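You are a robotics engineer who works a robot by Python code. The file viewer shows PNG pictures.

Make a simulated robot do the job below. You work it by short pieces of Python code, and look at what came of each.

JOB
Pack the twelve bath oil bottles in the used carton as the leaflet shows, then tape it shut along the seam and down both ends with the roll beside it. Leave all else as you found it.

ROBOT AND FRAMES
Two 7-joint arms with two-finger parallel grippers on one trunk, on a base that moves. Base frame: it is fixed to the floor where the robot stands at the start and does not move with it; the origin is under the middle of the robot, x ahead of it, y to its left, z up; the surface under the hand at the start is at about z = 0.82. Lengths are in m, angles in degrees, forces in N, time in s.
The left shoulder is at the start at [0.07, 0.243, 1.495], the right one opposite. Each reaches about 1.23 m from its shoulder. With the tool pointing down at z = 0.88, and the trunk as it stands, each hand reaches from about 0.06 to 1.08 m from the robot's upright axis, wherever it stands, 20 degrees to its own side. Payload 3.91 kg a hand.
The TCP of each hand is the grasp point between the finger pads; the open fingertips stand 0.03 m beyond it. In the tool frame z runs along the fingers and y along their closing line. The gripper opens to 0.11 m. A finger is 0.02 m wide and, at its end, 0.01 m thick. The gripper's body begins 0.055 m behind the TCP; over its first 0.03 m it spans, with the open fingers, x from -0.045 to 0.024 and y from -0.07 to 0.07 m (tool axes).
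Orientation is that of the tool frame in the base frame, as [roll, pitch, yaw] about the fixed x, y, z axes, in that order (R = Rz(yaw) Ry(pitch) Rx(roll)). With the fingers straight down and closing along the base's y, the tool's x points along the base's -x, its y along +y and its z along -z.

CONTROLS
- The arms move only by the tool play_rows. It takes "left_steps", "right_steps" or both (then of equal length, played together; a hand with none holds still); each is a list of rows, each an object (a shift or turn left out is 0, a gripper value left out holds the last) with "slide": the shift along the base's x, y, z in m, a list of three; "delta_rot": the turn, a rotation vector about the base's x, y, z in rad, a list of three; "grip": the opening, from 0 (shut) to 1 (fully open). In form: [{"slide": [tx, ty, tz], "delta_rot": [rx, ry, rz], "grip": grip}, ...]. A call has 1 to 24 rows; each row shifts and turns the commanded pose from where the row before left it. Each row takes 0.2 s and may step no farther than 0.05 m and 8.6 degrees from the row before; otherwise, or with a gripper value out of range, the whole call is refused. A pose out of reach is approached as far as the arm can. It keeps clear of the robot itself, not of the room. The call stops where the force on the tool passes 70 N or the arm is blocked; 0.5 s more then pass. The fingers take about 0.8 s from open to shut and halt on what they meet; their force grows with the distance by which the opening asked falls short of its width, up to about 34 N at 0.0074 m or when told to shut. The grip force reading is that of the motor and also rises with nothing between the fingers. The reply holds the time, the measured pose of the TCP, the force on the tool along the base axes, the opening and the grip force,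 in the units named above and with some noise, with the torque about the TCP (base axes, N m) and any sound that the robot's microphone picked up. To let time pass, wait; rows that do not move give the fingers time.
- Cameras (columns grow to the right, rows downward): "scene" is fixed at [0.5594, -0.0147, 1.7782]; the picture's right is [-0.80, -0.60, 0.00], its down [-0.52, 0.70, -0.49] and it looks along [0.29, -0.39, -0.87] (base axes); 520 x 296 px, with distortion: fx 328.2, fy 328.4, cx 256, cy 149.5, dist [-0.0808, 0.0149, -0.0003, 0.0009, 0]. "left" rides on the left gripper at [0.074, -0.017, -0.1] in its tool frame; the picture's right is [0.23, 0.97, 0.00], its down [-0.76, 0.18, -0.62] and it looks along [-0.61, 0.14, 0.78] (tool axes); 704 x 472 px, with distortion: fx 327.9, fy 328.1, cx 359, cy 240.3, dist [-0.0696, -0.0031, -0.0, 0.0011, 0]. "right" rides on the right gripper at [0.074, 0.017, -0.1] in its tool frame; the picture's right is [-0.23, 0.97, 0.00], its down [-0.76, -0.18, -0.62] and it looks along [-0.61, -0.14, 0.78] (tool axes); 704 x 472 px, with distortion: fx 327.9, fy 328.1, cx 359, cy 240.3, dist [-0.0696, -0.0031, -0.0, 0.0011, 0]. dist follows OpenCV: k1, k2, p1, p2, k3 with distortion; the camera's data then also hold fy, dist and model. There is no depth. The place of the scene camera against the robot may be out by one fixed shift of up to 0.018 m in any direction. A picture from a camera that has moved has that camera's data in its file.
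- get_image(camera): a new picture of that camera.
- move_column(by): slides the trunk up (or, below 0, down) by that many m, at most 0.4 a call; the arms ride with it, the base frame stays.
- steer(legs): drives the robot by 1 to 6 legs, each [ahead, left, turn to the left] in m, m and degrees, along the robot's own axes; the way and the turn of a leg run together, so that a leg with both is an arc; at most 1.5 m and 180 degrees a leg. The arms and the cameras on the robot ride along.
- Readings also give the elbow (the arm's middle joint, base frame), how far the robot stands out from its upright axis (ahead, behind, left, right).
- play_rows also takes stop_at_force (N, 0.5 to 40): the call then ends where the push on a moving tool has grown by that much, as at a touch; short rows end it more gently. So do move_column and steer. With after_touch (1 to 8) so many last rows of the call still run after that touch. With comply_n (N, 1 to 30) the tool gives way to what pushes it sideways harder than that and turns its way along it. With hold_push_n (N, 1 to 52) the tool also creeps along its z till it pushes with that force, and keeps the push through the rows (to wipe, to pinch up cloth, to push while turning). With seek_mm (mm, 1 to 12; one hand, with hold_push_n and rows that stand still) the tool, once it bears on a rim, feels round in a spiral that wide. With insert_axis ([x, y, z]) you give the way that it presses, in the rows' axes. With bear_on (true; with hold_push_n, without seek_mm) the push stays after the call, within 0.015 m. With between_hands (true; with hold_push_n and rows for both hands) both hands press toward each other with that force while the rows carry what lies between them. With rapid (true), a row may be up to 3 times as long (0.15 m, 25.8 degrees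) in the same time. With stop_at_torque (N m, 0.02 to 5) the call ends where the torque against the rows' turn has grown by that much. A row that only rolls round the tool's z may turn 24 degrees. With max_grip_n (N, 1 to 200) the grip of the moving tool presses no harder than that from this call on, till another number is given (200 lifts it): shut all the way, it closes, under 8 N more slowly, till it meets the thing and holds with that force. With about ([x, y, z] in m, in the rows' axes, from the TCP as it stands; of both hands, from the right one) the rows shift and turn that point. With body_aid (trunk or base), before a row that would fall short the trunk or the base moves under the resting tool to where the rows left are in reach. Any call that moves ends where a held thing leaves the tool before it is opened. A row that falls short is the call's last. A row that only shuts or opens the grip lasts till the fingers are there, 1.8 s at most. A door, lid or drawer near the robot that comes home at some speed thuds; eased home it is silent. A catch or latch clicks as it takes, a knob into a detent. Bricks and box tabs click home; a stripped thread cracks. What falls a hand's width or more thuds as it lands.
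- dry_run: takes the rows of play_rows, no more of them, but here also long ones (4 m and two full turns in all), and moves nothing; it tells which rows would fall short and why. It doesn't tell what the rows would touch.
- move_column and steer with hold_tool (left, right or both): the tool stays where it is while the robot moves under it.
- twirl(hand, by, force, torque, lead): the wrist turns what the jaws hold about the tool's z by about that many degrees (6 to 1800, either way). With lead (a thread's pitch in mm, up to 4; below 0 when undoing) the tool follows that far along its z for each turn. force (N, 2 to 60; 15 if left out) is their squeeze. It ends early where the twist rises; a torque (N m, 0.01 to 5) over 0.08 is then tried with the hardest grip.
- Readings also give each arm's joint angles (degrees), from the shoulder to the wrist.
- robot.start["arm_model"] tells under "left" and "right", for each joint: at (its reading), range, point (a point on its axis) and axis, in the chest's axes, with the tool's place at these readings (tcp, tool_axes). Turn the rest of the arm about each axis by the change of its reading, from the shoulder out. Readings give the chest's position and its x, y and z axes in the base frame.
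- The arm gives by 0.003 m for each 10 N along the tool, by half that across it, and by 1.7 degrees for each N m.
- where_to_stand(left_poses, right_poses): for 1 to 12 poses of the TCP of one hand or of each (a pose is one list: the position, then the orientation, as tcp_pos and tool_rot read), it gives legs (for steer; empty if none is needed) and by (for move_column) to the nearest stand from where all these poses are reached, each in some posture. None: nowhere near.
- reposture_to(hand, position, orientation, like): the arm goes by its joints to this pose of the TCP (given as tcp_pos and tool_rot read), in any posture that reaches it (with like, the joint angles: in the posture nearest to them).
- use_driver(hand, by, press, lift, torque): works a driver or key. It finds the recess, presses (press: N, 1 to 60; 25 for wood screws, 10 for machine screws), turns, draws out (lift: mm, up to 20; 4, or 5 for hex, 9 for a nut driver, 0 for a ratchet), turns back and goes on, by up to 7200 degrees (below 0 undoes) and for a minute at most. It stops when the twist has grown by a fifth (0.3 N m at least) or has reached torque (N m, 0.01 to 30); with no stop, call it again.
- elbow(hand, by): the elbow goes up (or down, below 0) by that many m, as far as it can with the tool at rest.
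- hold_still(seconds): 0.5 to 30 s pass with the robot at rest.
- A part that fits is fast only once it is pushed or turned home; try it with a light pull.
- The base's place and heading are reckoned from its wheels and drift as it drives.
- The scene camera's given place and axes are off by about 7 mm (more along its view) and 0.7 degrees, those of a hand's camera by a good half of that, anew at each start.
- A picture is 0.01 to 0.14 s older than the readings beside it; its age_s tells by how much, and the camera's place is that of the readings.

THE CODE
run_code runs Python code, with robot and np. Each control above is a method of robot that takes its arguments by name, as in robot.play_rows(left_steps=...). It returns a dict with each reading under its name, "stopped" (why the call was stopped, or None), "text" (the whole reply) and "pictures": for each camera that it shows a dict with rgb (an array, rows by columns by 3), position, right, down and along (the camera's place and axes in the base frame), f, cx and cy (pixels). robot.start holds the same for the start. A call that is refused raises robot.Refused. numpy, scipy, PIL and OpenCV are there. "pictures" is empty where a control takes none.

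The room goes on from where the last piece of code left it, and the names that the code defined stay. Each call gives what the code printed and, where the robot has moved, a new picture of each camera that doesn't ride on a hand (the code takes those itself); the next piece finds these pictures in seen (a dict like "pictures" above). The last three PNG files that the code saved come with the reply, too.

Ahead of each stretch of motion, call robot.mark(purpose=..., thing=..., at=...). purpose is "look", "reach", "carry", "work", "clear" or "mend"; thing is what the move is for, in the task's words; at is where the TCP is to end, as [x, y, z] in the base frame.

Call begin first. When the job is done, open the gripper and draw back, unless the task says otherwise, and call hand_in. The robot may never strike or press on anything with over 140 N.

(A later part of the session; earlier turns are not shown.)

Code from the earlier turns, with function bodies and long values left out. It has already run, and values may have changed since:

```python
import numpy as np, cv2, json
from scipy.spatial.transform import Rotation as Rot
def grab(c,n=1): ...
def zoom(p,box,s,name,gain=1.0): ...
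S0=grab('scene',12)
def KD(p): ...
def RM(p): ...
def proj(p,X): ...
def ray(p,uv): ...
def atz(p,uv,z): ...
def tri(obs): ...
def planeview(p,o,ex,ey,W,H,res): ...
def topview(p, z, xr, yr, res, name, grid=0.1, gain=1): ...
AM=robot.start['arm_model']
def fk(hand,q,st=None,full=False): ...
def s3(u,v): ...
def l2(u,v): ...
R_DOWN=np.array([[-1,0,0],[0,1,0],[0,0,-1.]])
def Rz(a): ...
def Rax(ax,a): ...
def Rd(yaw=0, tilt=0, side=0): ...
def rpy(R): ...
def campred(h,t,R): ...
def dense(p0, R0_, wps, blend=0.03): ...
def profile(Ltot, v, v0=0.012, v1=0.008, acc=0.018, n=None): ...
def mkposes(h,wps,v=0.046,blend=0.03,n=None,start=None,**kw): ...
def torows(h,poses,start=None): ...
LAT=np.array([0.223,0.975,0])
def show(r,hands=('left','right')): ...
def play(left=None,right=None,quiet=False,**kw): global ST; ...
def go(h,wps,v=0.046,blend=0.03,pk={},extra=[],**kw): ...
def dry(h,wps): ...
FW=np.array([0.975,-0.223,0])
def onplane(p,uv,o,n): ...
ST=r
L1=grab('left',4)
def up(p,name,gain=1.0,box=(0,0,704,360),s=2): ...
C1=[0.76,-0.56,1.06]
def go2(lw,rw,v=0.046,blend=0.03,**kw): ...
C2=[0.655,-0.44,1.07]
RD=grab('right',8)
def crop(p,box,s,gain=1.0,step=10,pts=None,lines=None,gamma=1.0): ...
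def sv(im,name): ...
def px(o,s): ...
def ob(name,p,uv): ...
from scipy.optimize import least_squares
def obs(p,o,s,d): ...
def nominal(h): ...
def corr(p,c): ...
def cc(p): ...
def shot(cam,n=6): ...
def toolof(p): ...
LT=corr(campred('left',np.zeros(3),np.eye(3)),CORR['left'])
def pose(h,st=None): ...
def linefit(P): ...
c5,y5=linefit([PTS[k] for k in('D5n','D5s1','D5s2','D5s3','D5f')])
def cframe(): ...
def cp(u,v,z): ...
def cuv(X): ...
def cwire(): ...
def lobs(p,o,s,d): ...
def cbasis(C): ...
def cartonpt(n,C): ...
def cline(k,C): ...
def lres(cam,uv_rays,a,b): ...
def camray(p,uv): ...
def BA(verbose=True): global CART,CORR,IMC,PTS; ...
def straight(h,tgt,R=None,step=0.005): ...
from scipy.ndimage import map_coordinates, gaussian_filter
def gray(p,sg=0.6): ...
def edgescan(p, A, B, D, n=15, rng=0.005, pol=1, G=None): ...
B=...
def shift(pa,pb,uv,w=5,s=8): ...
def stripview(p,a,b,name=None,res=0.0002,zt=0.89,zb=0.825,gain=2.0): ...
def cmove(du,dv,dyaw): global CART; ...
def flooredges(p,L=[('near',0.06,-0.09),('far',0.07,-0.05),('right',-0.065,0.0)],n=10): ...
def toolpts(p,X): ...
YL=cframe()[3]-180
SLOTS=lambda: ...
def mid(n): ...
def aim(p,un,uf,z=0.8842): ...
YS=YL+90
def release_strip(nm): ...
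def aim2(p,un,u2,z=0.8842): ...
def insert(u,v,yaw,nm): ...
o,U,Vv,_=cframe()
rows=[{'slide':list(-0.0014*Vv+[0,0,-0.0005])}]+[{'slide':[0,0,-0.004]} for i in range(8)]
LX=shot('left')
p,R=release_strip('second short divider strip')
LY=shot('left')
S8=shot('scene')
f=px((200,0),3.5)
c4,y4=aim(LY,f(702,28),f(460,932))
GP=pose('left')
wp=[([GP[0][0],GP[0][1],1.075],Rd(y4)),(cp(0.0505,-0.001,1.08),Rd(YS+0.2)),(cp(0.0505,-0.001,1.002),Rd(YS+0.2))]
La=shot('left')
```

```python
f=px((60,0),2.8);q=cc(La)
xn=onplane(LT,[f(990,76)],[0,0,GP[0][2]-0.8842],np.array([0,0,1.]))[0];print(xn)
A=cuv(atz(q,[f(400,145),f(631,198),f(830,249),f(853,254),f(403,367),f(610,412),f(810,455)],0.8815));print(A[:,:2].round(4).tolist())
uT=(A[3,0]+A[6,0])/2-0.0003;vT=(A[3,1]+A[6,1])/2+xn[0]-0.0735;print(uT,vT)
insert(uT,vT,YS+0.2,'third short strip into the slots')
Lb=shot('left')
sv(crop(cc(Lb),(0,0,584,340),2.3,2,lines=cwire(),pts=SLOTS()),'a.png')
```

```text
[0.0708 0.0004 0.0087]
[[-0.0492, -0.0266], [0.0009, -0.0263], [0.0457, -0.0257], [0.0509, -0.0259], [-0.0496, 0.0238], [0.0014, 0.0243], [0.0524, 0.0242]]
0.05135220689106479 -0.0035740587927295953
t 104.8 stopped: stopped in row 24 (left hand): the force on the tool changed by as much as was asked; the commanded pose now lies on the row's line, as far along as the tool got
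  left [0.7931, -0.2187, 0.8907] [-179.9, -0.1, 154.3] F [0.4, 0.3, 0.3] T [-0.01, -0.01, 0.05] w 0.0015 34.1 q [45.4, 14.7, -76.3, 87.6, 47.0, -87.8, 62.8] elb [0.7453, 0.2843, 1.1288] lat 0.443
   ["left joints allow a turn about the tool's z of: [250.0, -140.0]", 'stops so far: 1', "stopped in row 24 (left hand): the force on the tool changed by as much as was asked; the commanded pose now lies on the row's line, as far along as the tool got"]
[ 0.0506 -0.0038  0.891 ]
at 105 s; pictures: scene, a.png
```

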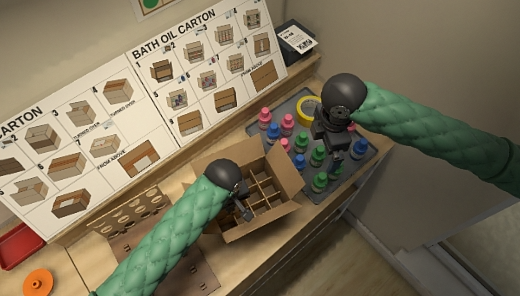

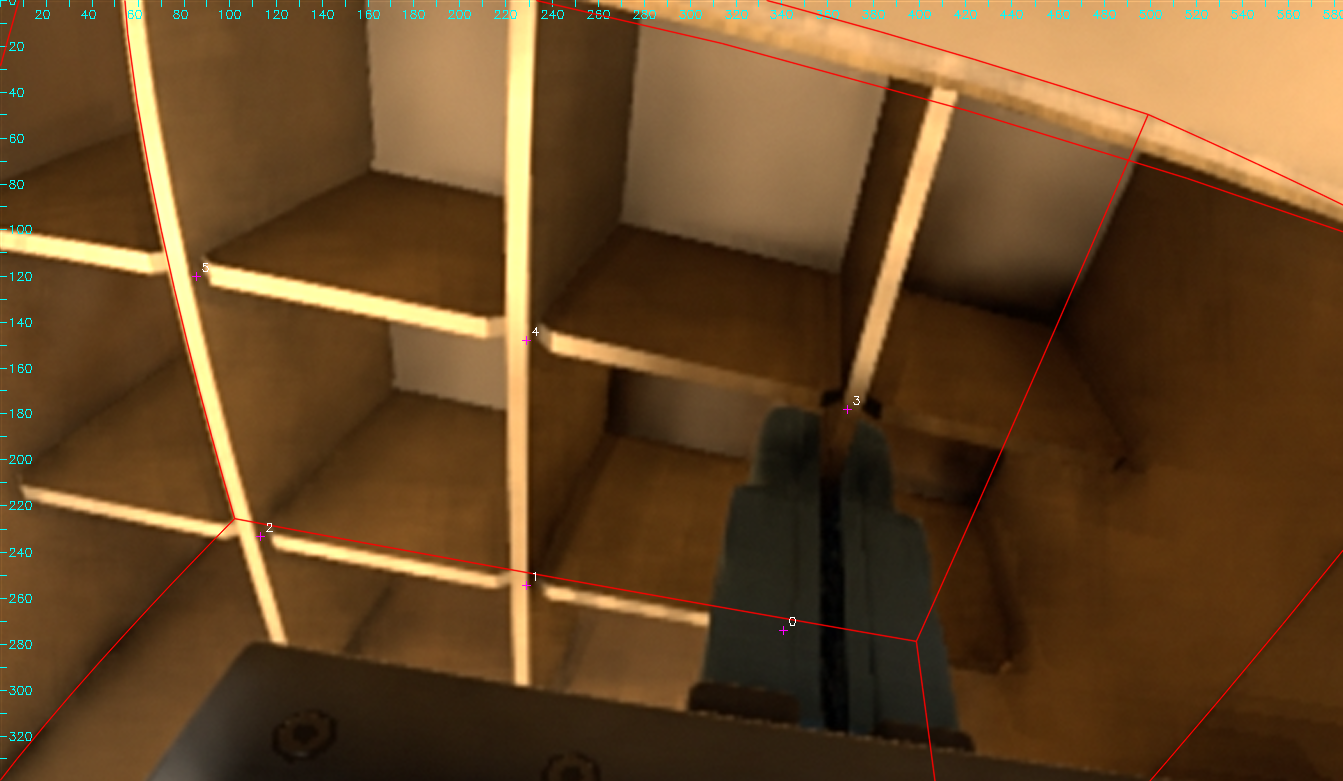

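```python
def jac(h,q,st=None):
    p,R=fk(h,q,st);J=np.zeros((6,7))
    for i in range(7):
        d=np.array(q,float);d[i]+=0.05;p2,R2=fk(h,d,st)
        J[:3,i]=(p2-p)/np.radians(0.05);J[3:,i]=Rot.from_matrix(R2@R.T).as_rotvec()/np.radians(0.05)
    return p,R,J
def simq(h,q,poses,k=0.0,m=18,Wt=np.ones(7),st=None,trace=False):
    q=np.array(q,float);rg=np.array(AM[h]['range']);tr=[]
    for P_,R_,*_ in poses:
        for it in range(2):
            p,R,J=jac(h,q,st);e=np.r_[np.array(P_)-np.array([0,0,-0.007])-p,Rot.from_matrix(R_@R.T).as_rotvec()]
            Ji=np.diag(1/Wt)@J.T@np.linalg.inv(J@np.diag(1/Wt)@J.T+1e-6*np.eye(6))
            g=np.clip(rg[:,0]+m-q,0,None)-np.clip(q-(rg[:,1]-m),0,None)
            q=q+np.degrees(Ji@e)+k*(np.eye(7)-Ji@J)@g
        tr.append((q.copy(),fk(h,q,st,full=True)[2][3]))
    return tr if trace else tr[-1]
tests=[('right',[-3.8,34.8,15.7,108.9,37.0,-109.2,-1.6],([0.5245,-0.6362,1.008],Rd(-20)),[([0.62,-0.56,1.08],Rax(LAT,-14)@Rz(-12)@R_DOWN),([0.9,-0.42,1.3],Rax(LAT,-62)@R_DOWN)],[27.3,25.8,-14.0,117.8,18.5,-74.6,6.3]),
('right',[27.6,27.5,-17.3,100.8,26.6,-79.8,1.1],(B,None),[(C1,Rax(LAT,-2)@R_DOWN)],[24.9,39.5,-17.8,97.2,45.2,-106.0,-1.1]),
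('right',[24.9,39.5,-17.8,97.2,45.2,-106.0,-1.1],(C1,Rax(LAT,-2)@R_DOWN),[(C2,Rd(50))],[19.1,51.9,-28.1,118.1,55.6,-102.0,-30.1]),
('left',[28.0,42.2,-57.0,106.7,45.2,-87.3,53.1],([0.8526,0.0978,0.891],Rd(-19)),[([0.8526,0.0978,0.975],Rd(y5)),([0.835,0.03,1.075],Rd(-45)),(cp(0.03,0.0255,1.08),Rd(YL+5)),(cp(0,0.0255,1.06),Rd(YL)),(cp(0,0.0255,1.03),Rd(YL))],[56.2,10.5,-76.9,89.7,56.4,-95.0,-21.8]),
('left',[46.5,5.0,-78.3,80.1,45.8,-88.1,65.6],([0.7486,-0.3099,0.89],Rd(-26)),[([0.7486,-0.31,1.05],Rd(-26)),([0.8836,0.004,1.05],Rd(-11)),([0.8986,0.034,0.945],Rd(-11))],[41.5,39.1,-65.6,102.6,52.6,-88.3,64.8])]
tests[1]=(tests[1][0],tests[1][1],([0.92,-0.475,1.13],Rax(LAT,-38)@R_DOWN),tests[1][3],tests[1][4])
for h,q0,s,w,q1 in tests:
    ps=mkposes(h,w,start=(np.array(s[0],float),s[1]));print(h,q1)
    for k,m in[(0,18),(0.5,18),(0.5,25),(1.5,18)]: print('   ',k,m,simq(h,q0,ps,k,m)[0].round(1))
topview(cc(RD),0.889,(0.59,0.80),(-0.57,-0.40),0.0002,'a.png',grid=0.01,gain=1.3)
a_,b_=PTS['padR'],PTS['padL'];e=(b_-a_)/np.linalg.norm(b_-a_)
im=planeview(cc(L1),b_+e*0.01+[0,0,0.01],-e,[0,0,-1],1100,850,0.0002);sv(np.clip(im*1.3,0,255).astype(np.uint8),'b.png');print(np.linalg.norm(b_-a_),a_,b_)
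```

```text
right [27.3, 25.8, -14.0, 117.8, 18.5, -74.6, 6.3]
    0 18 [ 26.9  18.7  -8.7 115.7  16.6 -76.3  -1.9]
    0.5 18 [ 28.3  25.4 -14.2 115.7  18.8 -74.    5.4]
    0.5 25 [ 29.9  30.1 -18.3 115.7  20.2 -72.3  10.5]
    1.5 18 [ 29.5  29.  -17.3 115.7  19.9 -72.7   9.3]
right [24.9, 39.5, -17.8, 97.2, 45.2, -106.0, -1.1]
    0 18 [  25.2   37.2  -15.7   95.9   42.5 -107.6   -3.2]
    0.5 18 [  26.7   40.6  -20.1   95.9   46.6 -104.9   -0.3]
    0.5 25 [  28.7   44.2  -25.4   95.9   50.7 -101.7    2.5]
    1.5 18 [  29.2   45.   -26.6   95.9   51.6 -101.     3.1]
right [19.1, 51.9, -28.1, 118.1, 55.6, -102.0, -30.1]
    0 18 [  18.1   48.9  -25.   116.8   54.  -105.3  -32.7]
    0.5 18 [ 24.3  55.5 -35.3 116.8  59.4 -98.4 -28.1]
    0.5 25 [ 30.7  59.6 -44.4 116.8  62.7 -93.4 -25.3]
    1.5 18 [ 26.3  57.  -38.2 116.8  60.5 -96.7 -27.1]
left [56.2, 10.5, -76.9, 89.7, 56.4, -95.0, -21.8]
    0 18 [ 56.6  10.4 -76.8  88.9  56.9 -94.8 -22.4]
    0.5 18 [ 59.7  11.  -80.9  88.9  60.3 -91.8 -20.6]
    0.5 25 [ 65.   11.5 -87.6  88.9  65.5 -86.8 -18. ]
    1.5 18 [ 61.   11.1 -82.5  88.9  61.5 -90.7 -19.9]
left [41.5, 39.1, -65.6, 102.6, 52.6, -88.3, 64.8]
    0 18 [ 41.8  38.7 -65.3 101.8  53.2 -88.7  64.5]
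    0.5 18 [ 45.   39.8 -69.6 101.8  55.2 -86.4  66.1]
    0.5 25 [ 52.3  41.3 -79.6 101.8  59.5 -81.1  69.5]
    1.5 18 [ 46.6  40.2 -71.8 101.8  56.2 -85.2  66.9]
0.19878212968801096 [ 0.9582 -0.1277  0.9725] [1.0197 0.0613 0.9725]
at 105 s; pictures: a.png, b.png
```

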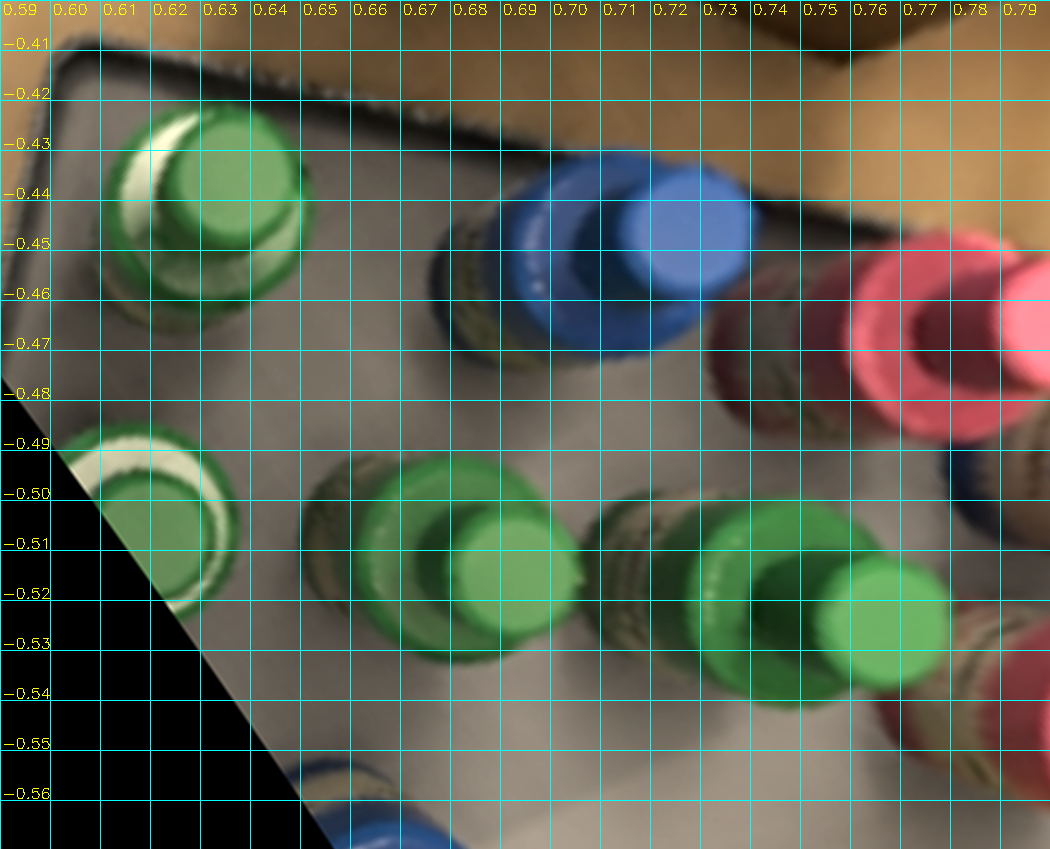

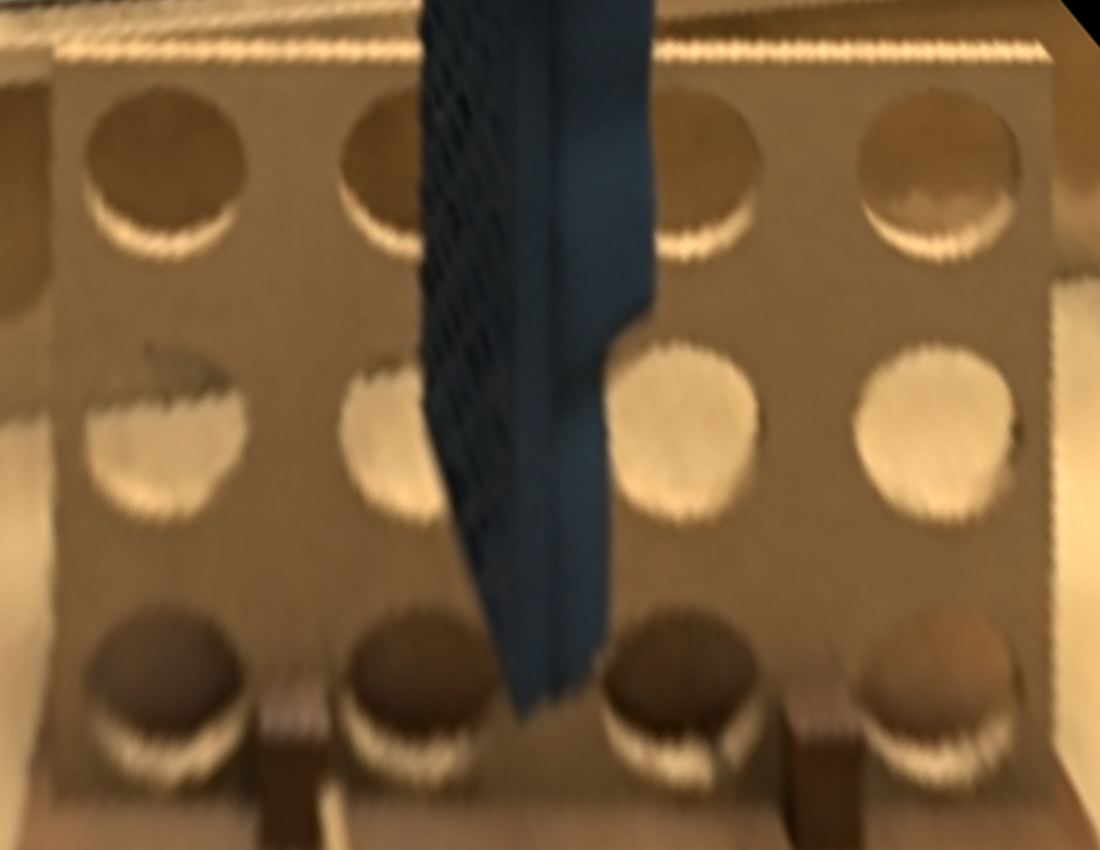

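```python
cmove(0.0,-0.0007,0);YL=cframe()[3]-180;YS=YL+90
def cell(col,row): return ((1.5-col)*0.0508,(1-row)*0.0508)   # col 0 = left, row 0 = far
PLAN=[('G1',(0,0)),('G2',(0,2)),('G3',(3,0)),('G4',(3,2)),('B1',(2,0)),('B3',(1,1)),('B4',(1,2)),('B2',(2,1)),('P1',(1,0)),('P4',(0,1)),('P2',(2,2)),('P3',(3,1))]
OVL=0.016;TILT=8
def gp(X,R,ov=OVL,ztop=0.914):
    # TCP so that the fingertips reach ov below the cap top
    c=np.array([X[0],X[1],ztop-ov/2]);return c-R[:,2]*(0.03-ov/2)
def trip(p0,R0_,n,cr,yp,yq):
    Rp=Rd(yp,TILT);Rq=Rd(yq,TILT);g=gp(PTS[n],Rp);d=gp(cp(*cell(*cr),0),Rq)
    up_=lambda X,z:np.array([X[0],X[1],z])
    w1=[(up_(p0,max(p0[2],1.05)),R0_),(up_(g,1.05),Rp),(g,Rp)]
    w2=[(up_(g,1.125),Rp),(up_(d,1.125),Rq),(d,Rq)]
    return w1,w2,g,Rp,d,Rq
for name,yaws in [('all-26',{n:(YS,YS) for n,_ in PLAN})]:
    q=np.array(ST['right_joint angles']);p0,R0_=pose('right')
    for n,cr in PLAN:
        w1,w2,g,Rp,d,Rq=trip(p0,R0_,n,cr,*yaws[n])
        tr=simq('right',q,mkposes('right',w1,start=(p0,R0_))+mkposes('right',w2,start=(g,Rp)),0.3,15,trace=True)
        q=tr[-1][0];E=np.array([e for _,e in tr]);Q=np.array([a for a,_ in tr]);i=np.argmin(E@LAT)
        print(n,cuv(PTS[n])[:2],'minlat %.3f'%(E@LAT)[i],E[i],'q6',Q[:,5].min().round(),'q4',Q[:,3].max().round(),q.round())
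        p0,R0_=d,Rq
```

```text
G1 [-0.219  -0.0512] minlat -0.517 [ 0.1796 -0.5711  1.1764] q6 -112.0 q4 125.0 [ 33.  26. -52.  97.  35. -93.  55.]
G2 [-0.2833 -0.0357] minlat -0.587 [ 0.1099 -0.6276  1.2858] q6 -109.0 q4 125.0 [ 33.  33. -62. 109.  36. -92.  67.]
G3 [-0.2614  0.0262] minlat -0.581 [ 0.1754 -0.6356  1.2928] q6 -102.0 q4 118.0 [ 34.  42. -56. 101.  45. -84.  53.]
G4 [-0.2404  0.0908] minlat -0.555 [ 0.239  -0.6238  1.273 ] q6 -99.0 q4 125.0 [ 29.  48. -58. 113.  42. -84.  61.]
B1 [-0.191   0.0283] minlat -0.555 [ 0.2265 -0.6212  1.2646] q6 -100.0 q4 121.0 [ 37.  39. -59. 100.  44. -85.  56.]
B3 [-0.3347  0.0469] minlat -0.597 [ 0.1496 -0.647   1.3269] q6 -102.0 q4 117.0 [ 36.  37. -63. 105.  41. -87.  63.]
B4 [-0.3924 -0.0114] minlat -0.622 [ 0.0795 -0.6566  1.3996] q6 -103.0 q4 124.0 [ 35.  39. -65. 111.  40. -88.  67.]
B2 [-0.1756  0.1596] minlat -0.513 [ 0.3297 -0.6014  1.267 ] q6 -98.0 q4 118.0 [ 36.  42. -63. 106.  44. -84.  62.]
P1 [-0.1764  0.0965] minlat -0.536 [ 0.2847 -0.6145  1.2693] q6 -99.0 q4 114.0 [ 41.  35. -64.  99.  44. -85.  60.]
P4 [-0.4054  0.0708] minlat -0.609 [ 0.1381 -0.6564  1.3619] q6 -102.0 q4 116.0 [ 41.  33. -68. 103.  42. -87.  67.]
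P2 [-0.232   0.1682] minlat -0.539 [ 0.3008 -0.6213  1.2932] q6 -98.0 q4 124.0 [ 36.  45. -67. 112.  43. -84.  67.]
P3 [-0.1792  0.2234] minlat -0.522 [ 0.3123 -0.6072  1.2682] q6 -94.0 q4 119.0 [ 38.  47. -65. 107.  46. -80.  61.]
at 105 s; pictures: none, as the robot has not moved
```

```python
def fkJ(h,q,st=None):
    st=st or ST;m=AM[h];T=np.eye(4);P_=[];A_=[]
    for i in range(7):
        a=np.array(m['axis'][i]);a=a/np.linalg.norm(a);pt=np.array(m['point'][i])
        P_.append(T[:3,:3]@pt+T[:3,3]);A_.append(T[:3,:3]@a)
        R=cv2.Rodrigues(a*np.radians(q[i]-m['at'][i]))[0];A=np.eye(4);A[:3,:3]=R;A[:3,3]=pt-R@pt;T=T@A
    C=np.array(st['chest axes']).T;c=np.array(st['chest position'])
    p=C@(T[:3,:3]@np.array(m['tcp'])+T[:3,3])+c;R=C@T[:3,:3]@np.array(m['tool_axes']).T
    P_=np.array(P_)@C.T+c;A_=np.array(A_)@C.T
    return p,R,np.r_[np.cross(A_,p-P_).T,A_.T],P_
def simq(h,q,poses,k=0.7,m=12.5,st=None,trace=False):
    q=np.array(q,float);rg=np.array(AM[h]['range']);tr=[]
    for P_,R_,*_ in poses:
        for it in range(2):
            p,R,J,pts=fkJ(h,q,st);e=np.r_[np.array(P_)+np.array([-0.007,0.003,0.007])-p,cv2.Rodrigues(R_@R.T)[0].ravel()]
            Ji=J.T@np.linalg.inv(J@J.T+1e-6*np.eye(6))
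            g=np.clip(rg[:,0]+m-q,0,None)-np.clip(q-(rg[:,1]-m),0,None)
            q=q+np.degrees(Ji@e)+k*(np.eye(7)-Ji@J)@g
        tr.append((q.copy(),fkJ(h,q,st)[3][3]))
    return tr if trace else tr[-1]
for k,m in[(0.3,15),(0.5,12.5),(1,12.5),(2,12.5),(0.5,15),(1,10),(2,10),(0.2,18)]:
    print(k,m,[np.round(simq(h,q0,mkposes(h,w,start=(np.array(s[0],float),s[1])),k,m)[0][[1,5]]-np.array(q1)[[1,5]],1).tolist() for h,q0,s,w,q1 in tests])
```

```text
0.3 15 [[-3.5, -1.0], [-0.6, -0.7], [1.0, 0.4], [0.4, 1.0], [0.3, -0.0]]
0.5 12.5 [[-3.6, -1.0], [-0.7, -0.8], [0.0, -0.6], [0.2, 0.2], [0.1, -0.4]]
1 12.5 [[-1.9, -0.4], [0.3, 0.1], [0.6, -0.0], [0.2, 0.3], [0.1, -0.4]]
2 12.5 [[-0.5, 0.1], [1.9, 1.4], [1.1, 0.5], [0.2, 0.4], [0.1, -0.4]]
0.5 15 [[-2.0, -0.5], [0.3, 0.0], [1.9, 1.4], [0.4, 1.3], [0.4, 0.2]]
1 10 [[-3.8, -1.1], [-1.1, -1.1], [-1.6, -2.2], [0.1, 0.0], [0.1, -0.4]]
2 10 [[-2.6, -0.7], [-0.4, -0.5], [-1.3, -2.0], [0.1, 0.0], [0.1, -0.4]]
0.2 18 [[-3.4, -0.9], [-0.5, -0.6], [1.5, 0.9], [0.5, 1.8], [0.7, 1.0]]
at 105 s; pictures: none, as the robot has not moved
```

```python
up_=lambda X,z:np.array([X[0],X[1],z])
def trip(p0,R0_,n,cr,yp,yq,tilt,ct=0):
    Rp=Rd(yp,tilt);Rq=Rd(yq,tilt);g=gp(PTS[n],Rp);d=gp(cp(*cell(*cr),0),Rq)
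    ug,vg,_=cuv(g);ud,vd,_=cuv(d)
    w1=[(up_(p0,max(p0[2],1.045)),R0_),(up_(g,1.035),Rp),(g,Rp)]
    if ug<-0.25:
        f=(-0.185-ug)/(ud-ug);m=g+f*(d-g)
        w2=[(up_(g,1.045),Rp),(up_(m,1.12),Rd(yp+f*(yq-yp),tilt+ct)),(up_(d,1.12),Rd(yq,tilt+ct*0.5)),(d,Rq)]
    else: w2=[(up_(g,1.04),Rp),(up_(g,1.125),Rd(yp,tilt+ct)),(up_(d,1.12),Rd(yq,tilt+ct*0.5)),(d,Rq)]
    return w1,w2,g,Rp,d,Rq
def simplan(yaws,tilt,ct=0,q=None,st=None,plan=None):
    q=np.array(ST['right_joint angles']) if q is None else q;p0,R0_=pose('right');out=[]
    for n,cr in plan or PLAN:
        w1,w2,g,Rp,d,Rq=trip(p0,R0_,n,cr,*yaws(n),tilt,ct)
        tr=simq('right',q,mkposes('right',w1,start=(p0,R0_))+mkposes('right',w2,start=(g,Rp)),1,12.5,st=st,trace=True)
        q=tr[-1][0];E=np.array([e for _,e in tr]);out.append((n,round(float((E@LAT).min()),3)));p0,R0_=d,Rq
    print(tilt,ct,out,q.round())
for tilt,ct in[(8,0),(12,0),(12,15)]:
    simplan(lambda n:(YS,YS),tilt,ct)
    simplan(lambda n:(64 if n=='B1' else 10,YS),tilt,ct)
```

```text
8 0 [('G1', -0.518), ('G2', -0.593), ('G3', -0.581), ('G4', -0.565), ('B1', -0.566), ('B3', -0.596), ('B4', -0.619), ('B2', -0.521), ('P1', -0.543), ('P4', -0.606), ('P2', -0.545), ('P3', -0.528)] [ 39.  48. -68. 108.  47. -79.  62.]
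8 0 [('G1', -0.518), ('G2', -0.599), ('G3', -0.588), ('G4', -0.575), ('B1', -0.582), ('B3', -0.605), ('B4', -0.623), ('B2', -0.541), ('P1', -0.563), ('P4', -0.613), ('P2', -0.564), ('P3', -0.547)] [ 50.  50. -82. 108.  51. -73.  68.]
12 0 [('G1', -0.518), ('G2', -0.589), ('G3', -0.58), ('G4', -0.565), ('B1', -0.566), ('B3', -0.597), ('B4', -0.62), ('B2', -0.522), ('P1', -0.544), ('P4', -0.607), ('P2', -0.548), ('P3', -0.53)] [ 37.  49. -67. 110.  42. -78.  63.]
12 0 [('G1', -0.518), ('G2', -0.597), ('G3', -0.589), ('G4', -0.577), ('B1', -0.584), ('B3', -0.607), ('B4', -0.625), ('B2', -0.546), ('P1', -0.568), ('P4', -0.616), ('P2', -0.569), ('P3', -0.552)] [ 49.  51. -82. 110.  46. -72.  70.]
12 15 [('G1', -0.518), ('G2', -0.543), ('G3', -0.554), ('G4', -0.543), ('B1', -0.539), ('B3', -0.57), ('B4', -0.604), ('B2', -0.497), ('P1', -0.514), ('P4', -0.583), ('P2', -0.523), ('P3', -0.491)] [ 23.  42. -48. 110.  36. -86.  54.]
12 15 [('G1', -0.518), ('G2', -0.566), ('G3', -0.569), ('G4', -0.564), ('B1', -0.573), ('B3', -0.592), ('B4', -0.617), ('B2', -0.527), ('P1', -0.547), ('P4', -0.599), ('P2', -0.548), ('P3', -0.516)] [ 25.  44. -50. 110.  37. -85.  55.]
at 105 s; pictures: none, as the robot has not moved
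```

```python
def movedst(dlat,dfw,dh):
    b=np.r_[ST['robot x, y, heading'][:2],0];nb=b+dlat*LAT+dfw*FW;Rr=Rz(dh)
    T=lambda X:Rr@(np.array(X)-b)+nb
    return {'chest position':T(ST['chest position']),'chest axes':(Rr@np.array(ST['chest axes']).T).T},T,Rr,nb
def simplan(yaws,tilt,ct=0,mv=None,plan=None):
    q=np.array(ST['right_joint angles']);p0,R0_=pose('right');out=[];st=None
    if mv: st,T,Rr,nb=movedst(*mv);p0=T(p0);R0_=Rr@R0_
    q4=200
    for n,cr in plan or PLAN:
        w1,w2,g,Rp,d,Rq=trip(p0,R0_,n,cr,*yaws(n),tilt,ct)
        tr=simq('right',q,mkposes('right',w1,start=(p0,R0_))+mkposes('right',w2,start=(g,Rp)),1,12.5,st=st,trace=True)
        q=tr[-1][0];E=np.array([e for _,e in tr]);out.append((n,round(float((E@LAT).min()),3)));p0,R0_=d,Rq;q4=min(q4,min(a[3] for a,_ in tr))
    print(mv,tilt,ct,out,q.round(),'q4min',round(q4))
for mv in[(0.10,0,-12),(0.12,-0.02,-10),(0.12,0.0,-15),(0.14,0.0,-8)]:
    simplan(lambda n:(64 if n=='B1' else YS,YS),8,0,mv)
```

```text
(0.1, 0, -12) 8 0 [('G1', -0.43), ('G2', -0.464), ('G3', -0.458), ('G4', -0.448), ('B1', -0.472), ('B3', -0.476), ('B4', -0.499), ('B2', -0.418), ('P1', -0.438), ('P4', -0.485), ('P2', -0.441), ('P3', -0.438)] [ 44.  41. -69.  99.  49. -79.  48.] q4min 60
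(0.12, -0.02, -10) 8 0 [('G1', -0.41), ('G2', -0.442), ('G3', -0.435), ('G4', -0.424), ('B1', -0.448), ('B3', -0.451), ('B4', -0.476), ('B2', -0.393), ('P1', -0.412), ('P4', -0.459), ('P2', -0.417), ('P3', -0.414)] [ 41.  42. -64.  97.  49. -79.  45.] q4min 56
(0.12, 0.0, -15) 8 0 [('G1', -0.408), ('G2', -0.435), ('G3', -0.43), ('G4', -0.422), ('B1', -0.447), ('B3', -0.448), ('B4', -0.471), ('B2', -0.394), ('P1', -0.412), ('P4', -0.457), ('P2', -0.417), ('P3', -0.414)] [ 45.  39. -69.  97.  49. -79.  45.] q4min 56
(0.14, 0.0, -8) 8 0 [('G1', -0.39), ('G2', -0.435), ('G3', -0.427), ('G4', -0.417), ('B1', -0.439), ('B3', -0.441), ('B4', -0.464), ('B2', -0.388), ('P1', -0.406), ('P4', -0.448), ('P2', -0.411), ('P3', -0.409)] [ 37.  47. -60. 100.  49. -79.  44.] q4min 61
at 105 s; pictures: none, as the robot has not moved
```

```python
p,R=release_strip('third short divider strip')
r=go('left',[([p[0],p[1],1.0],R),(cp(0.06,-0.005,1.05),R)],pk=dict(v0=0.008,acc=0.014))
Lc=shot('left');RF=shot('right')
robot.mark(purpose='reach',thing='stand with room for the right elbow at the bottles',at=[0.57,-0.42,1.07])
r=robot.steer(legs=[[-0.019,0.088,-10]]);ST=r;show(r);print(r['robot x, y, heading'])
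Ld=shot('left');RG=shot('right');S9=shot('scene')
sv(np.vstack([crop(cc(Lc),(0,0,704,330),1.8,1.3,lines=cwire(),pts=SLOTS()),crop(cc(Ld),(0,0,704,330),1.8,1.3,lines=cwire(),pts=SLOTS())]),'a.png')
BN=[n for n,_ in PLAN]
sv(np.vstack([crop(cc(x),(0,0,704,330),1.8,1.3,lines=cwire(),pts=[PTS[n] for n in BN]) for x in(RF,RG)]),'b.png')
```

```text
t 107.6 stopped: None
  left [0.7959, -0.2098, 1.0493] [-179.6, 0.4, 154.4] F [0.4, 0.4, -0.5] T [-0.01, 0.02, 0.0] w 0.0129 0.0 q [51.0, 16.8, -70.5, 99.7, 53.3, -100.2, 67.3] elb [0.7858, 0.2963, 1.171] lat 0.464
   ["left joints allow a turn about the tool's z of: [250.0, -120.0]", 'stops so far: 1']
t 109.4 stopped: None
  left [0.7517, -0.2163, 1.0498] [-179.9, 0.1, 144.3] F [-0.6, -0.1, 0.1] T [0.05, 0.03, 0.0] w 0.0129 0.0 q [51.0, 16.6, -70.5, 99.5, 53.4, -100.5, 67.3] elb [0.8293, 0.2791, 1.1743] lat 0.457
  right [0.573, -0.4186, 1.0726] [-179.5, 0.1, -140.3] F [0.8, 0.4, 1.2] T [-0.03, 0.03, -0.01] w 0.1101 0.0 q [19.1, 51.9, -28.2, 118.2, 55.4, -102.1, -29.9] elb [0.0757, -0.4651, 1.179] lat -0.437
   ['stops so far: 1']
[0.2179, 0.2087, -30.5]
at 109 s; pictures: scene, a.png, b.png
```

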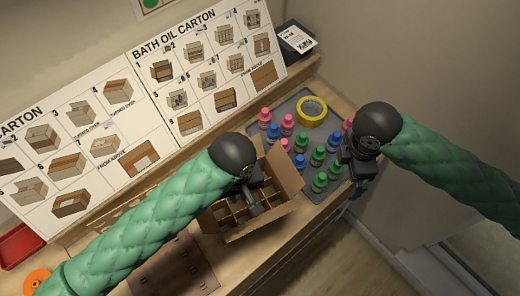

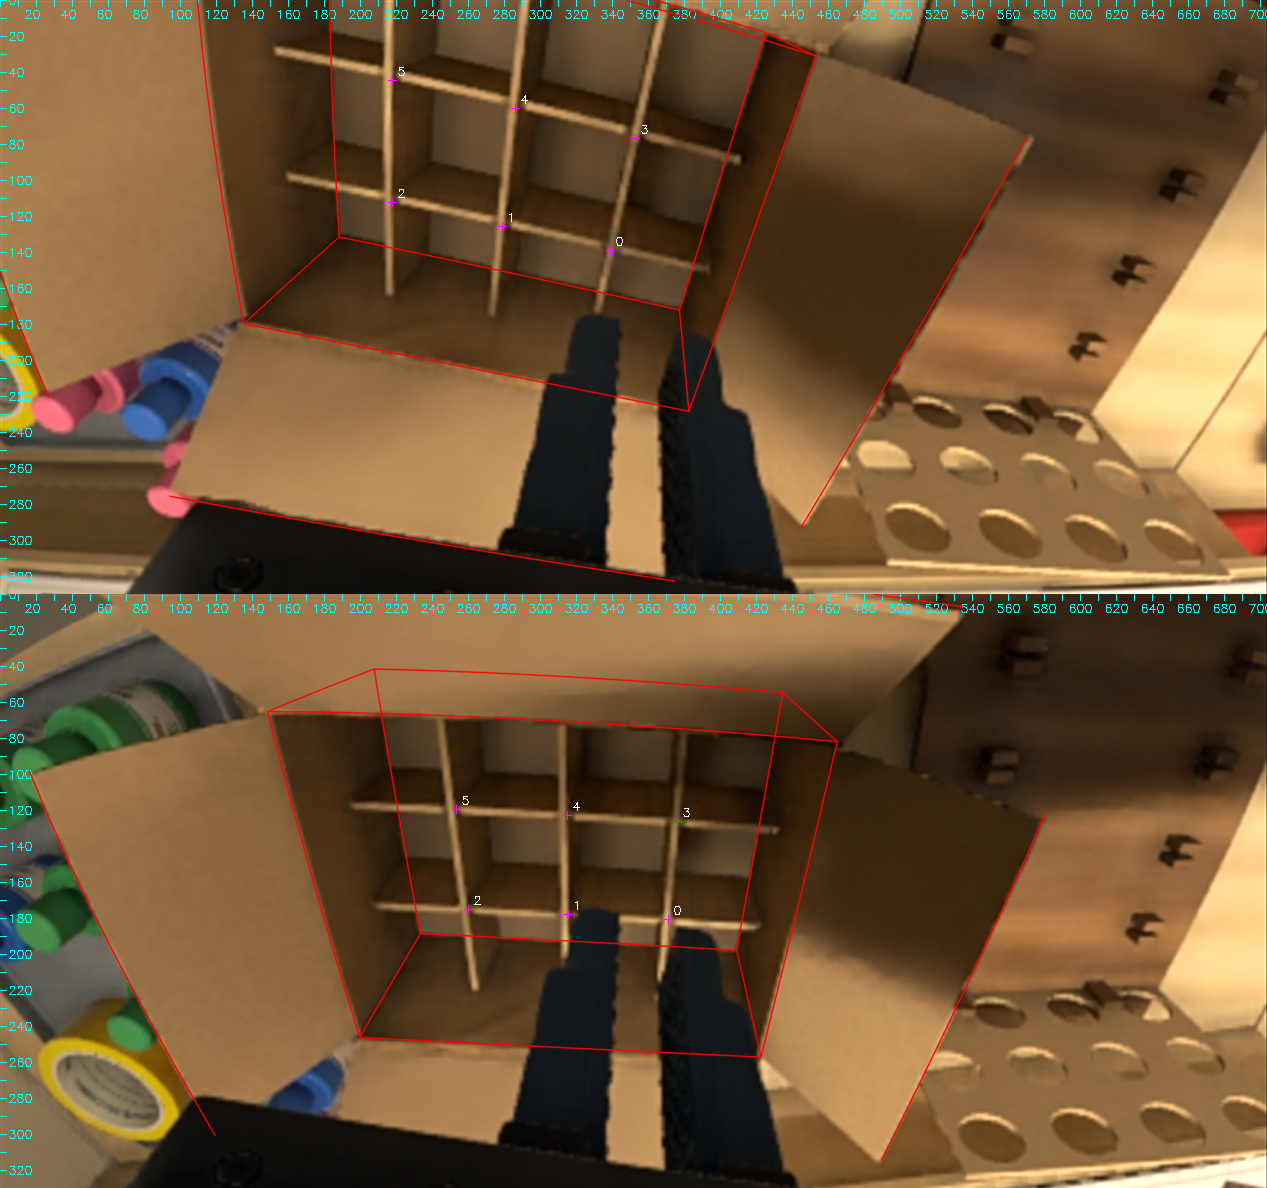

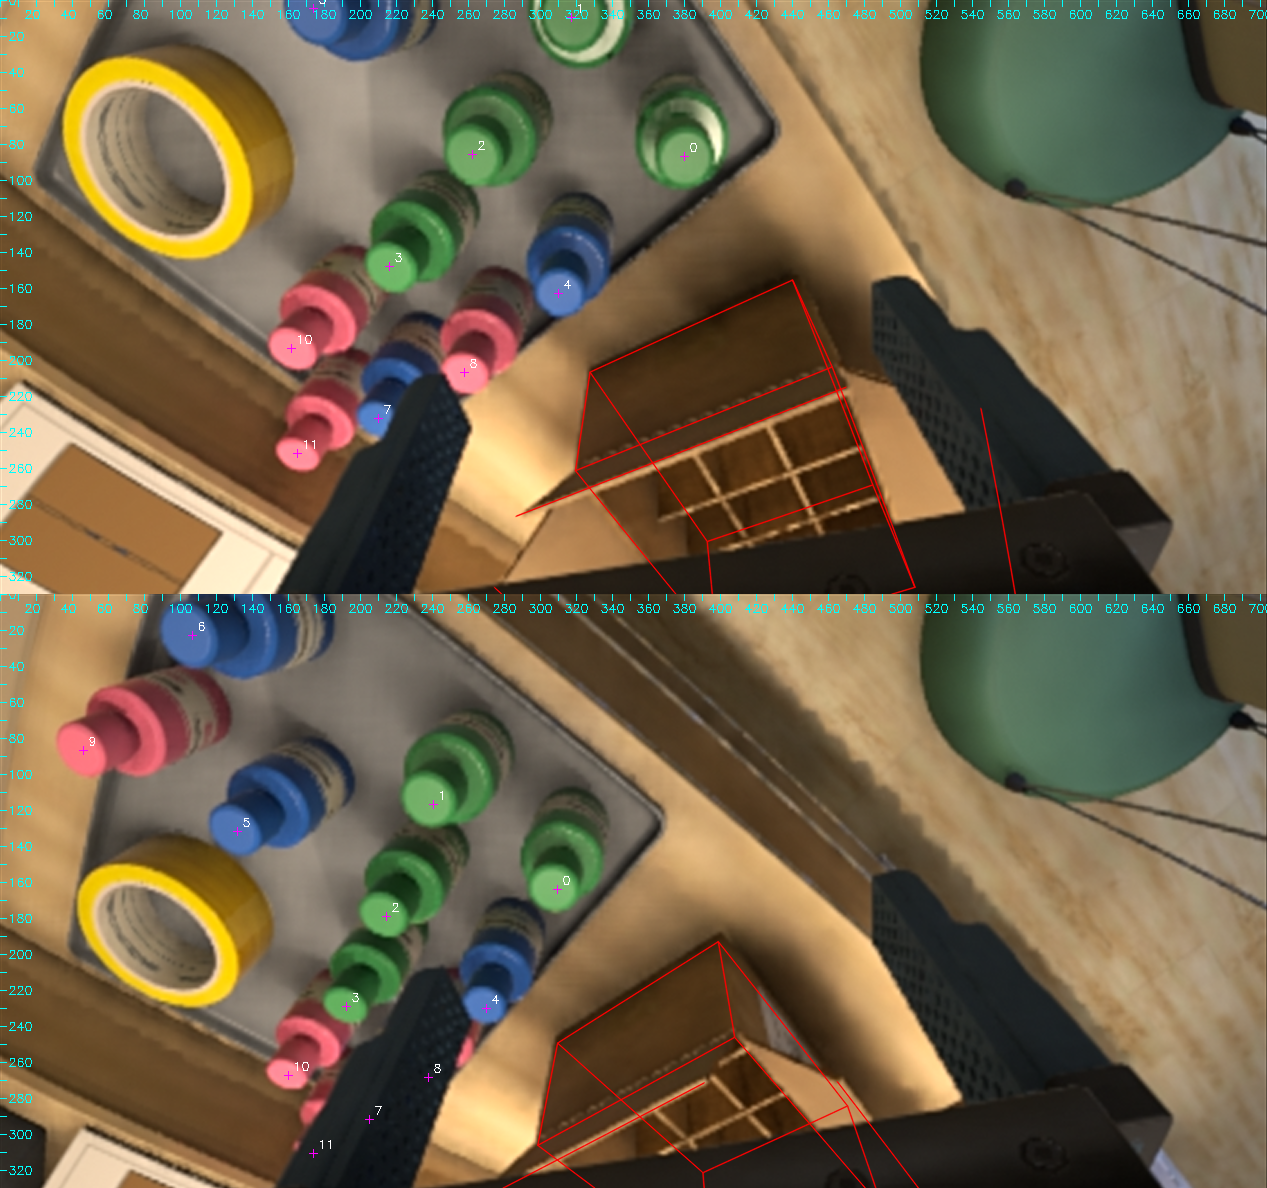

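```python
def gridfit(p,zt=0.8815,verbose=True,mask=None):
    # fit shift and turn of the divider grid to the bright top edges
    q=cc(p);G=gray(q,0.7);o,U,Vv,_=cframe();rows=[];s=np.arange(-0.006,0.00601,0.0002)
    rgb=gaussian_filter(p['avg'],(0.7,0.7,0))
    segs=[(u0,v0,0) for v0 in(0.0254,-0.0254) for u0 in np.r_[[c+d for c in(-0.076,-0.025,0.025,0.076) for d in(-0.01,0,0.01)]]]+[(u0,v0,1) for u0 in(0.0508,0,-0.0508) for v0 in np.r_[[c+d for c in(-0.0505,0,0.0505) for d in(-0.01,0,0.01)]]]
    for u0,v0,k in segs:
        D,E=(Vv,U) if k==0 else (U,Vv);X=cp(u0,v0,zt);val=0;ok=True
        for e in(-0.002,0,0.002):
            uv=proj(q,X+e*E+s[:,None]*D)
            if uv.min()<1 or uv[:,0].max()>G.shape[1]-2 or uv[:,1].max()>G.shape[0]-2: ok=False;break
            val=val+map_coordinates(G,[uv[:,1],uv[:,0]],order=1)/3
            c=[map_coordinates(rgb[...,j],[uv[:,1],uv[:,0]],order=1) for j in range(3)]
            if ((c[0]<c[2]*1.25)|(c[1]>c[0])|(c[1]<0.5*c[0])).mean()>0.1: ok=False;break
        if not ok: continue
        w=13;sc=[np.mean(val[i-4:i+5])-max(val[i-w],val[i+w]) for i in range(w,len(s)-w)];i=int(np.argmax(sc))
        if sc[i]>0.15:
            j=i+w;seg=val[j-w:j+w+1];th=(seg[w-4:w+5].mean()+max(seg[0],seg[-1]))/2;wt=np.clip(seg-th,0,None)
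            rows.append((u0,v0,k,(s[j-w:j+w+1]*wt).sum()/wt.sum()))
    if len(rows)<4: print('gridfit: too few',len(rows));return None
    A=np.array([[0,1,-u0] if k==0 else [1,0,v0] for u0,v0,k,_ in rows]);b=np.array([r[3] for r in rows])
    x=least_squares(lambda x:np.r_[(A@x-b)/0.0004,x[2]/0.01,x[:2]/0.01],np.zeros(3),loss='cauchy').x
    if verbose: print('grid du,dv mm',(x[:2]*1000).round(1),'dyaw',np.degrees(x[2]).round(2),'n',[sum(r[2]==k for r in rows) for k in(0,1)],'mad',(np.median(np.abs(A@x-b))*1000).round(2))
    return x
for p in(La,Lc,Ld,RF,RG,S8):gridfit(p)
sv(crop(cc(RG),(20,0,340,290),4,1.2,pts=[PTS[n] for n in BN]),'a.png')
```

```text
grid du,dv mm [ 1.2 -0.2] dyaw -0.42 n [20, 15] mad 0.14
grid du,dv mm [-1.  -2.2] dyaw -0.14 n [24, 23] mad 0.16
grid du,dv mm [-1.8  0.4] dyaw -0.17 n [21, 20] mad 0.15
grid du,dv mm [ 1.6 -1.5] dyaw -0.12 n [13, 15] mad 0.13
grid du,dv mm [-1.8 -2.1] dyaw 0.0 n [8, 9] mad 0.11
grid du,dv mm [2.1 0.8] dyaw -0.66 n [11, 12] mad 0.32
at 109 s; pictures: a.png
```

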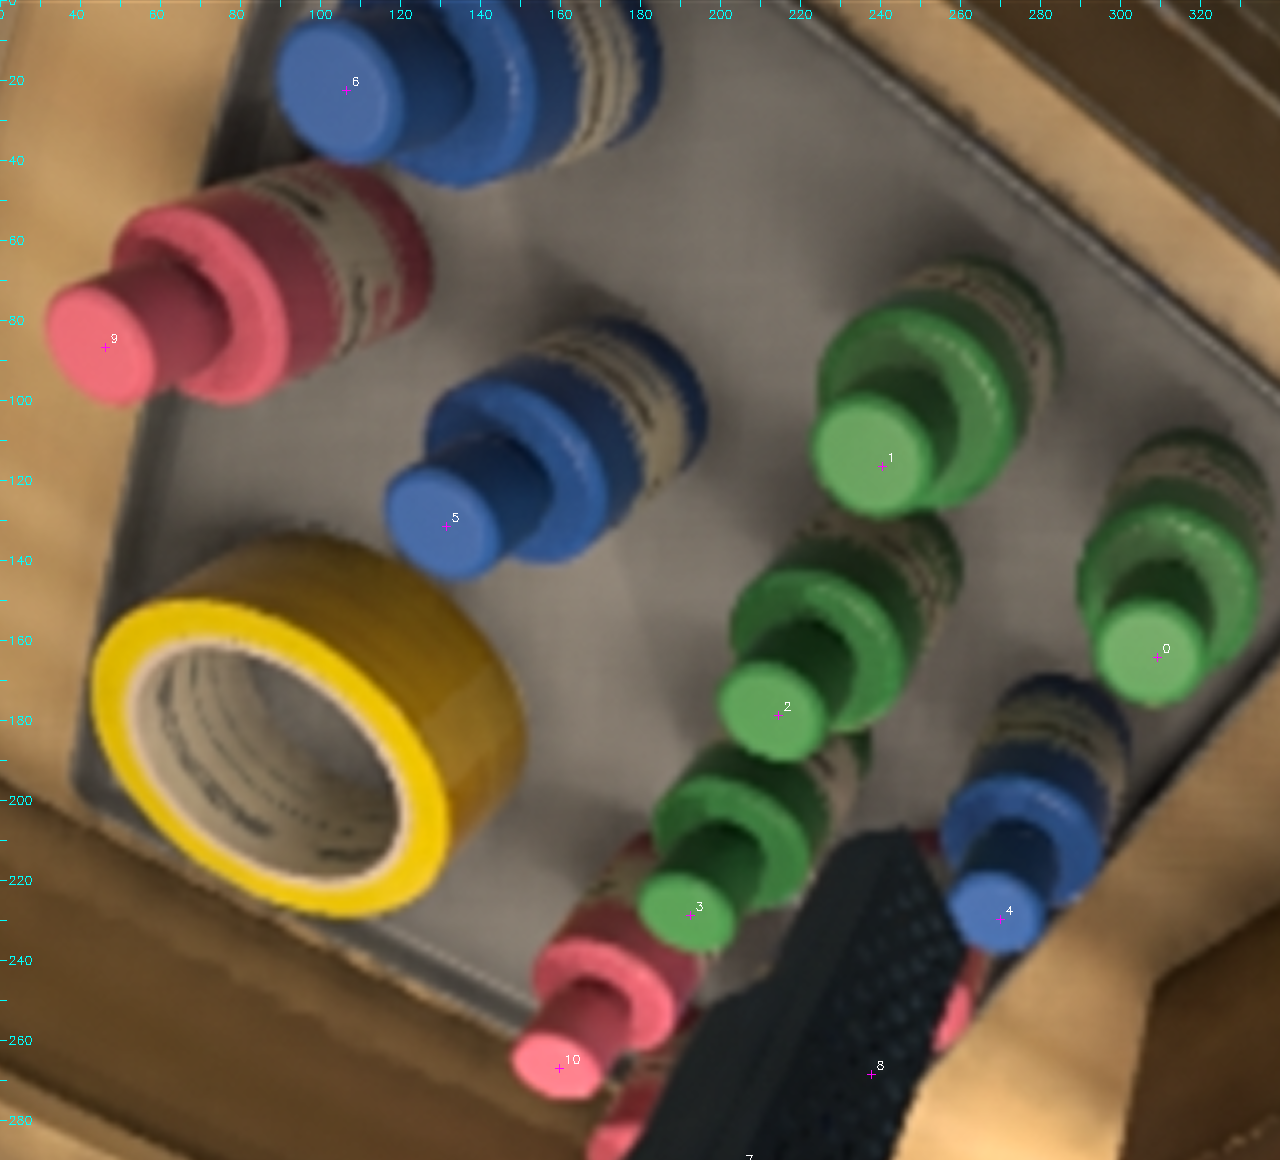

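```python
f=px((20,0),4);q=cc(RG)
D=np.array([atz(q,[f(*uv)],0.914)[0]-PTS[n] for n,uv in dict(G2=(873,455),G1=(1150,653),G3=(773,711),G4=(686,912),B1=(997,912),B3=(442,519),P4=(101,343),B4=(339,87),P2=(558,1064)).items()]);print((D*1000).round(1).tolist())
sh=np.array([-0.0003,-0.0018,0])
for n in PTS: PTS[n]=PTS[n]+sh
CART[:2]+=sh[:2];CART[2]+=np.radians(-0.2);CORR['scene']=CORR['scene'].copy();CORR['scene'][:3]+=RM(S0)@sh
YL=cframe()[3]-180;YS=YL+90
a_,b_=PTS['padR'],PTS['padL'];ep=(b_-a_)/np.linalg.norm(b_-a_);ep[2]=0;npad=np.array([ep[1],-ep[0],0])
R_PAD=np.array([ep,[0,0,1],npad]).T;print(np.linalg.det(R_PAD))
WEB=(a_+b_)/2+0.0255*ep;WEB[2]=0.9245
def slerp(A,B,f): return Rot.from_rotvec(Rot.from_matrix(B@A.T).as_rotvec()*f).as_matrix()@A
p,R=pose('left');PRE=WEB-0.085*npad
lw=[([0.83,-0.06,1.055],slerp(R,R_PAD,0.4),0.032),(PRE+[-0.01,0,0.05],slerp(R,R_PAD,0.9)),(PRE,R_PAD)]
for qq,e in simq('left',ST['left_joint angles'],mkposes('left',lw),1,12.5,trace=True)[::3]: print(qq.round(),e.round(2))
dry('left',lw)
```

```text
[[-1.4, -2.2, 0.2], [-0.1, -1.6, -0.0], [-0.5, -1.3, -0.1], [-0.5, -1.1, 0.0], [-1.8, -1.3, 0.1], [-1.3, -1.0, 0.1], [-0.4, -0.9, 0.0], [-0.1, -1.3, 0.0], [-1.7, -0.5, 0.0]]
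0.9999999999999998
[  52.   17.  -71.  100.   53. -101.   67.] [0.83 0.28 1.18]
[  57.   24.  -81.  108.   43. -104.   61.] [0.87 0.33 1.22]
[  64.   31.  -95.  116.   28. -105.   55.] [0.9  0.39 1.28]
[  68.   33. -110.  115.    9. -104.   50.] [0.91 0.39 1.31]
[  71.   33. -124.  111.  -11. -103.   46.] [0.92 0.39 1.32]
[  69.   29. -133.  102.  -25. -103.   46.] [0.91 0.37 1.3 ]
every row is in reach
at 109 s; pictures: scene
```

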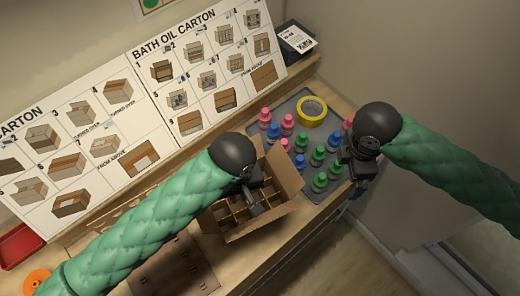

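```python
Rq=Rd(YS,TILT);g=gp(PTS['G1'],Rq)
robot.mark(purpose='reach',thing='first green bottle',at=list(g))
r=go2(lw,[(up_(g,1.02),Rd(YS+12,TILT),0.038),(up_(g,0.965),Rq)],blend=0.04)
RH=shot('right');Le=shot('left')
def circ(c,r,n=16): return [[c[0]+r*np.cos(a),c[1]+r*np.sin(a),c[2]] for a in np.linspace(0,2*np.pi,n+1)]
sv(crop(cc(RH),(150,0,600,330),3,1.2,lines=[circ(PTS[n],0.012) for n in BN]),'a.png')
def holes(): return [[WEB+(c*0.051-0.102)*ep+[0,0,dz]+0.016*(np.cos(a)*ep+np.sin(a)*np.array([0,0,1]))-0.0015*npad for a in np.linspace(0,2*np.pi,17)] for c in range(4) for dz in(0.0255,-0.0255,-0.0765)]
sv(crop(cc(Le),(100,0,650,330),2.4,1.2,lines=holes()),'b.png')
```

```text
t 114.0 stopped: None
  left [0.9147, 0.0136, 0.924] [90.0, 0.2, 72.1] F [0.3, 0.6, -0.5] T [0.01, 0.0, -0.01] w 0.0318 0.1 q [58.5, 35.3, -118.7, 100.5, -37.2, -97.3, 36.4] elb [0.8786, 0.4375, 1.2401] lat 0.622
  right [0.6292, -0.4442, 0.9644] [-180.0, 8.1, 154.4] F [-0.7, 0.8, -0.6] T [0.0, -0.02, -0.01] w 0.0379 0.0 q [11.9, 37.1, -19.8, 107.2, 36.7, -95.2, 21.5] elb [0.108, -0.3719, 1.0742] lat -0.339
   ["left joints allow a turn about the tool's z of: [230.0, -150.0]", "right joints allow a turn about the tool's z of: [170.0, -210.0]", 'stops so far: 1']
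at 114 s; pictures: scene, a.png, b.png
```

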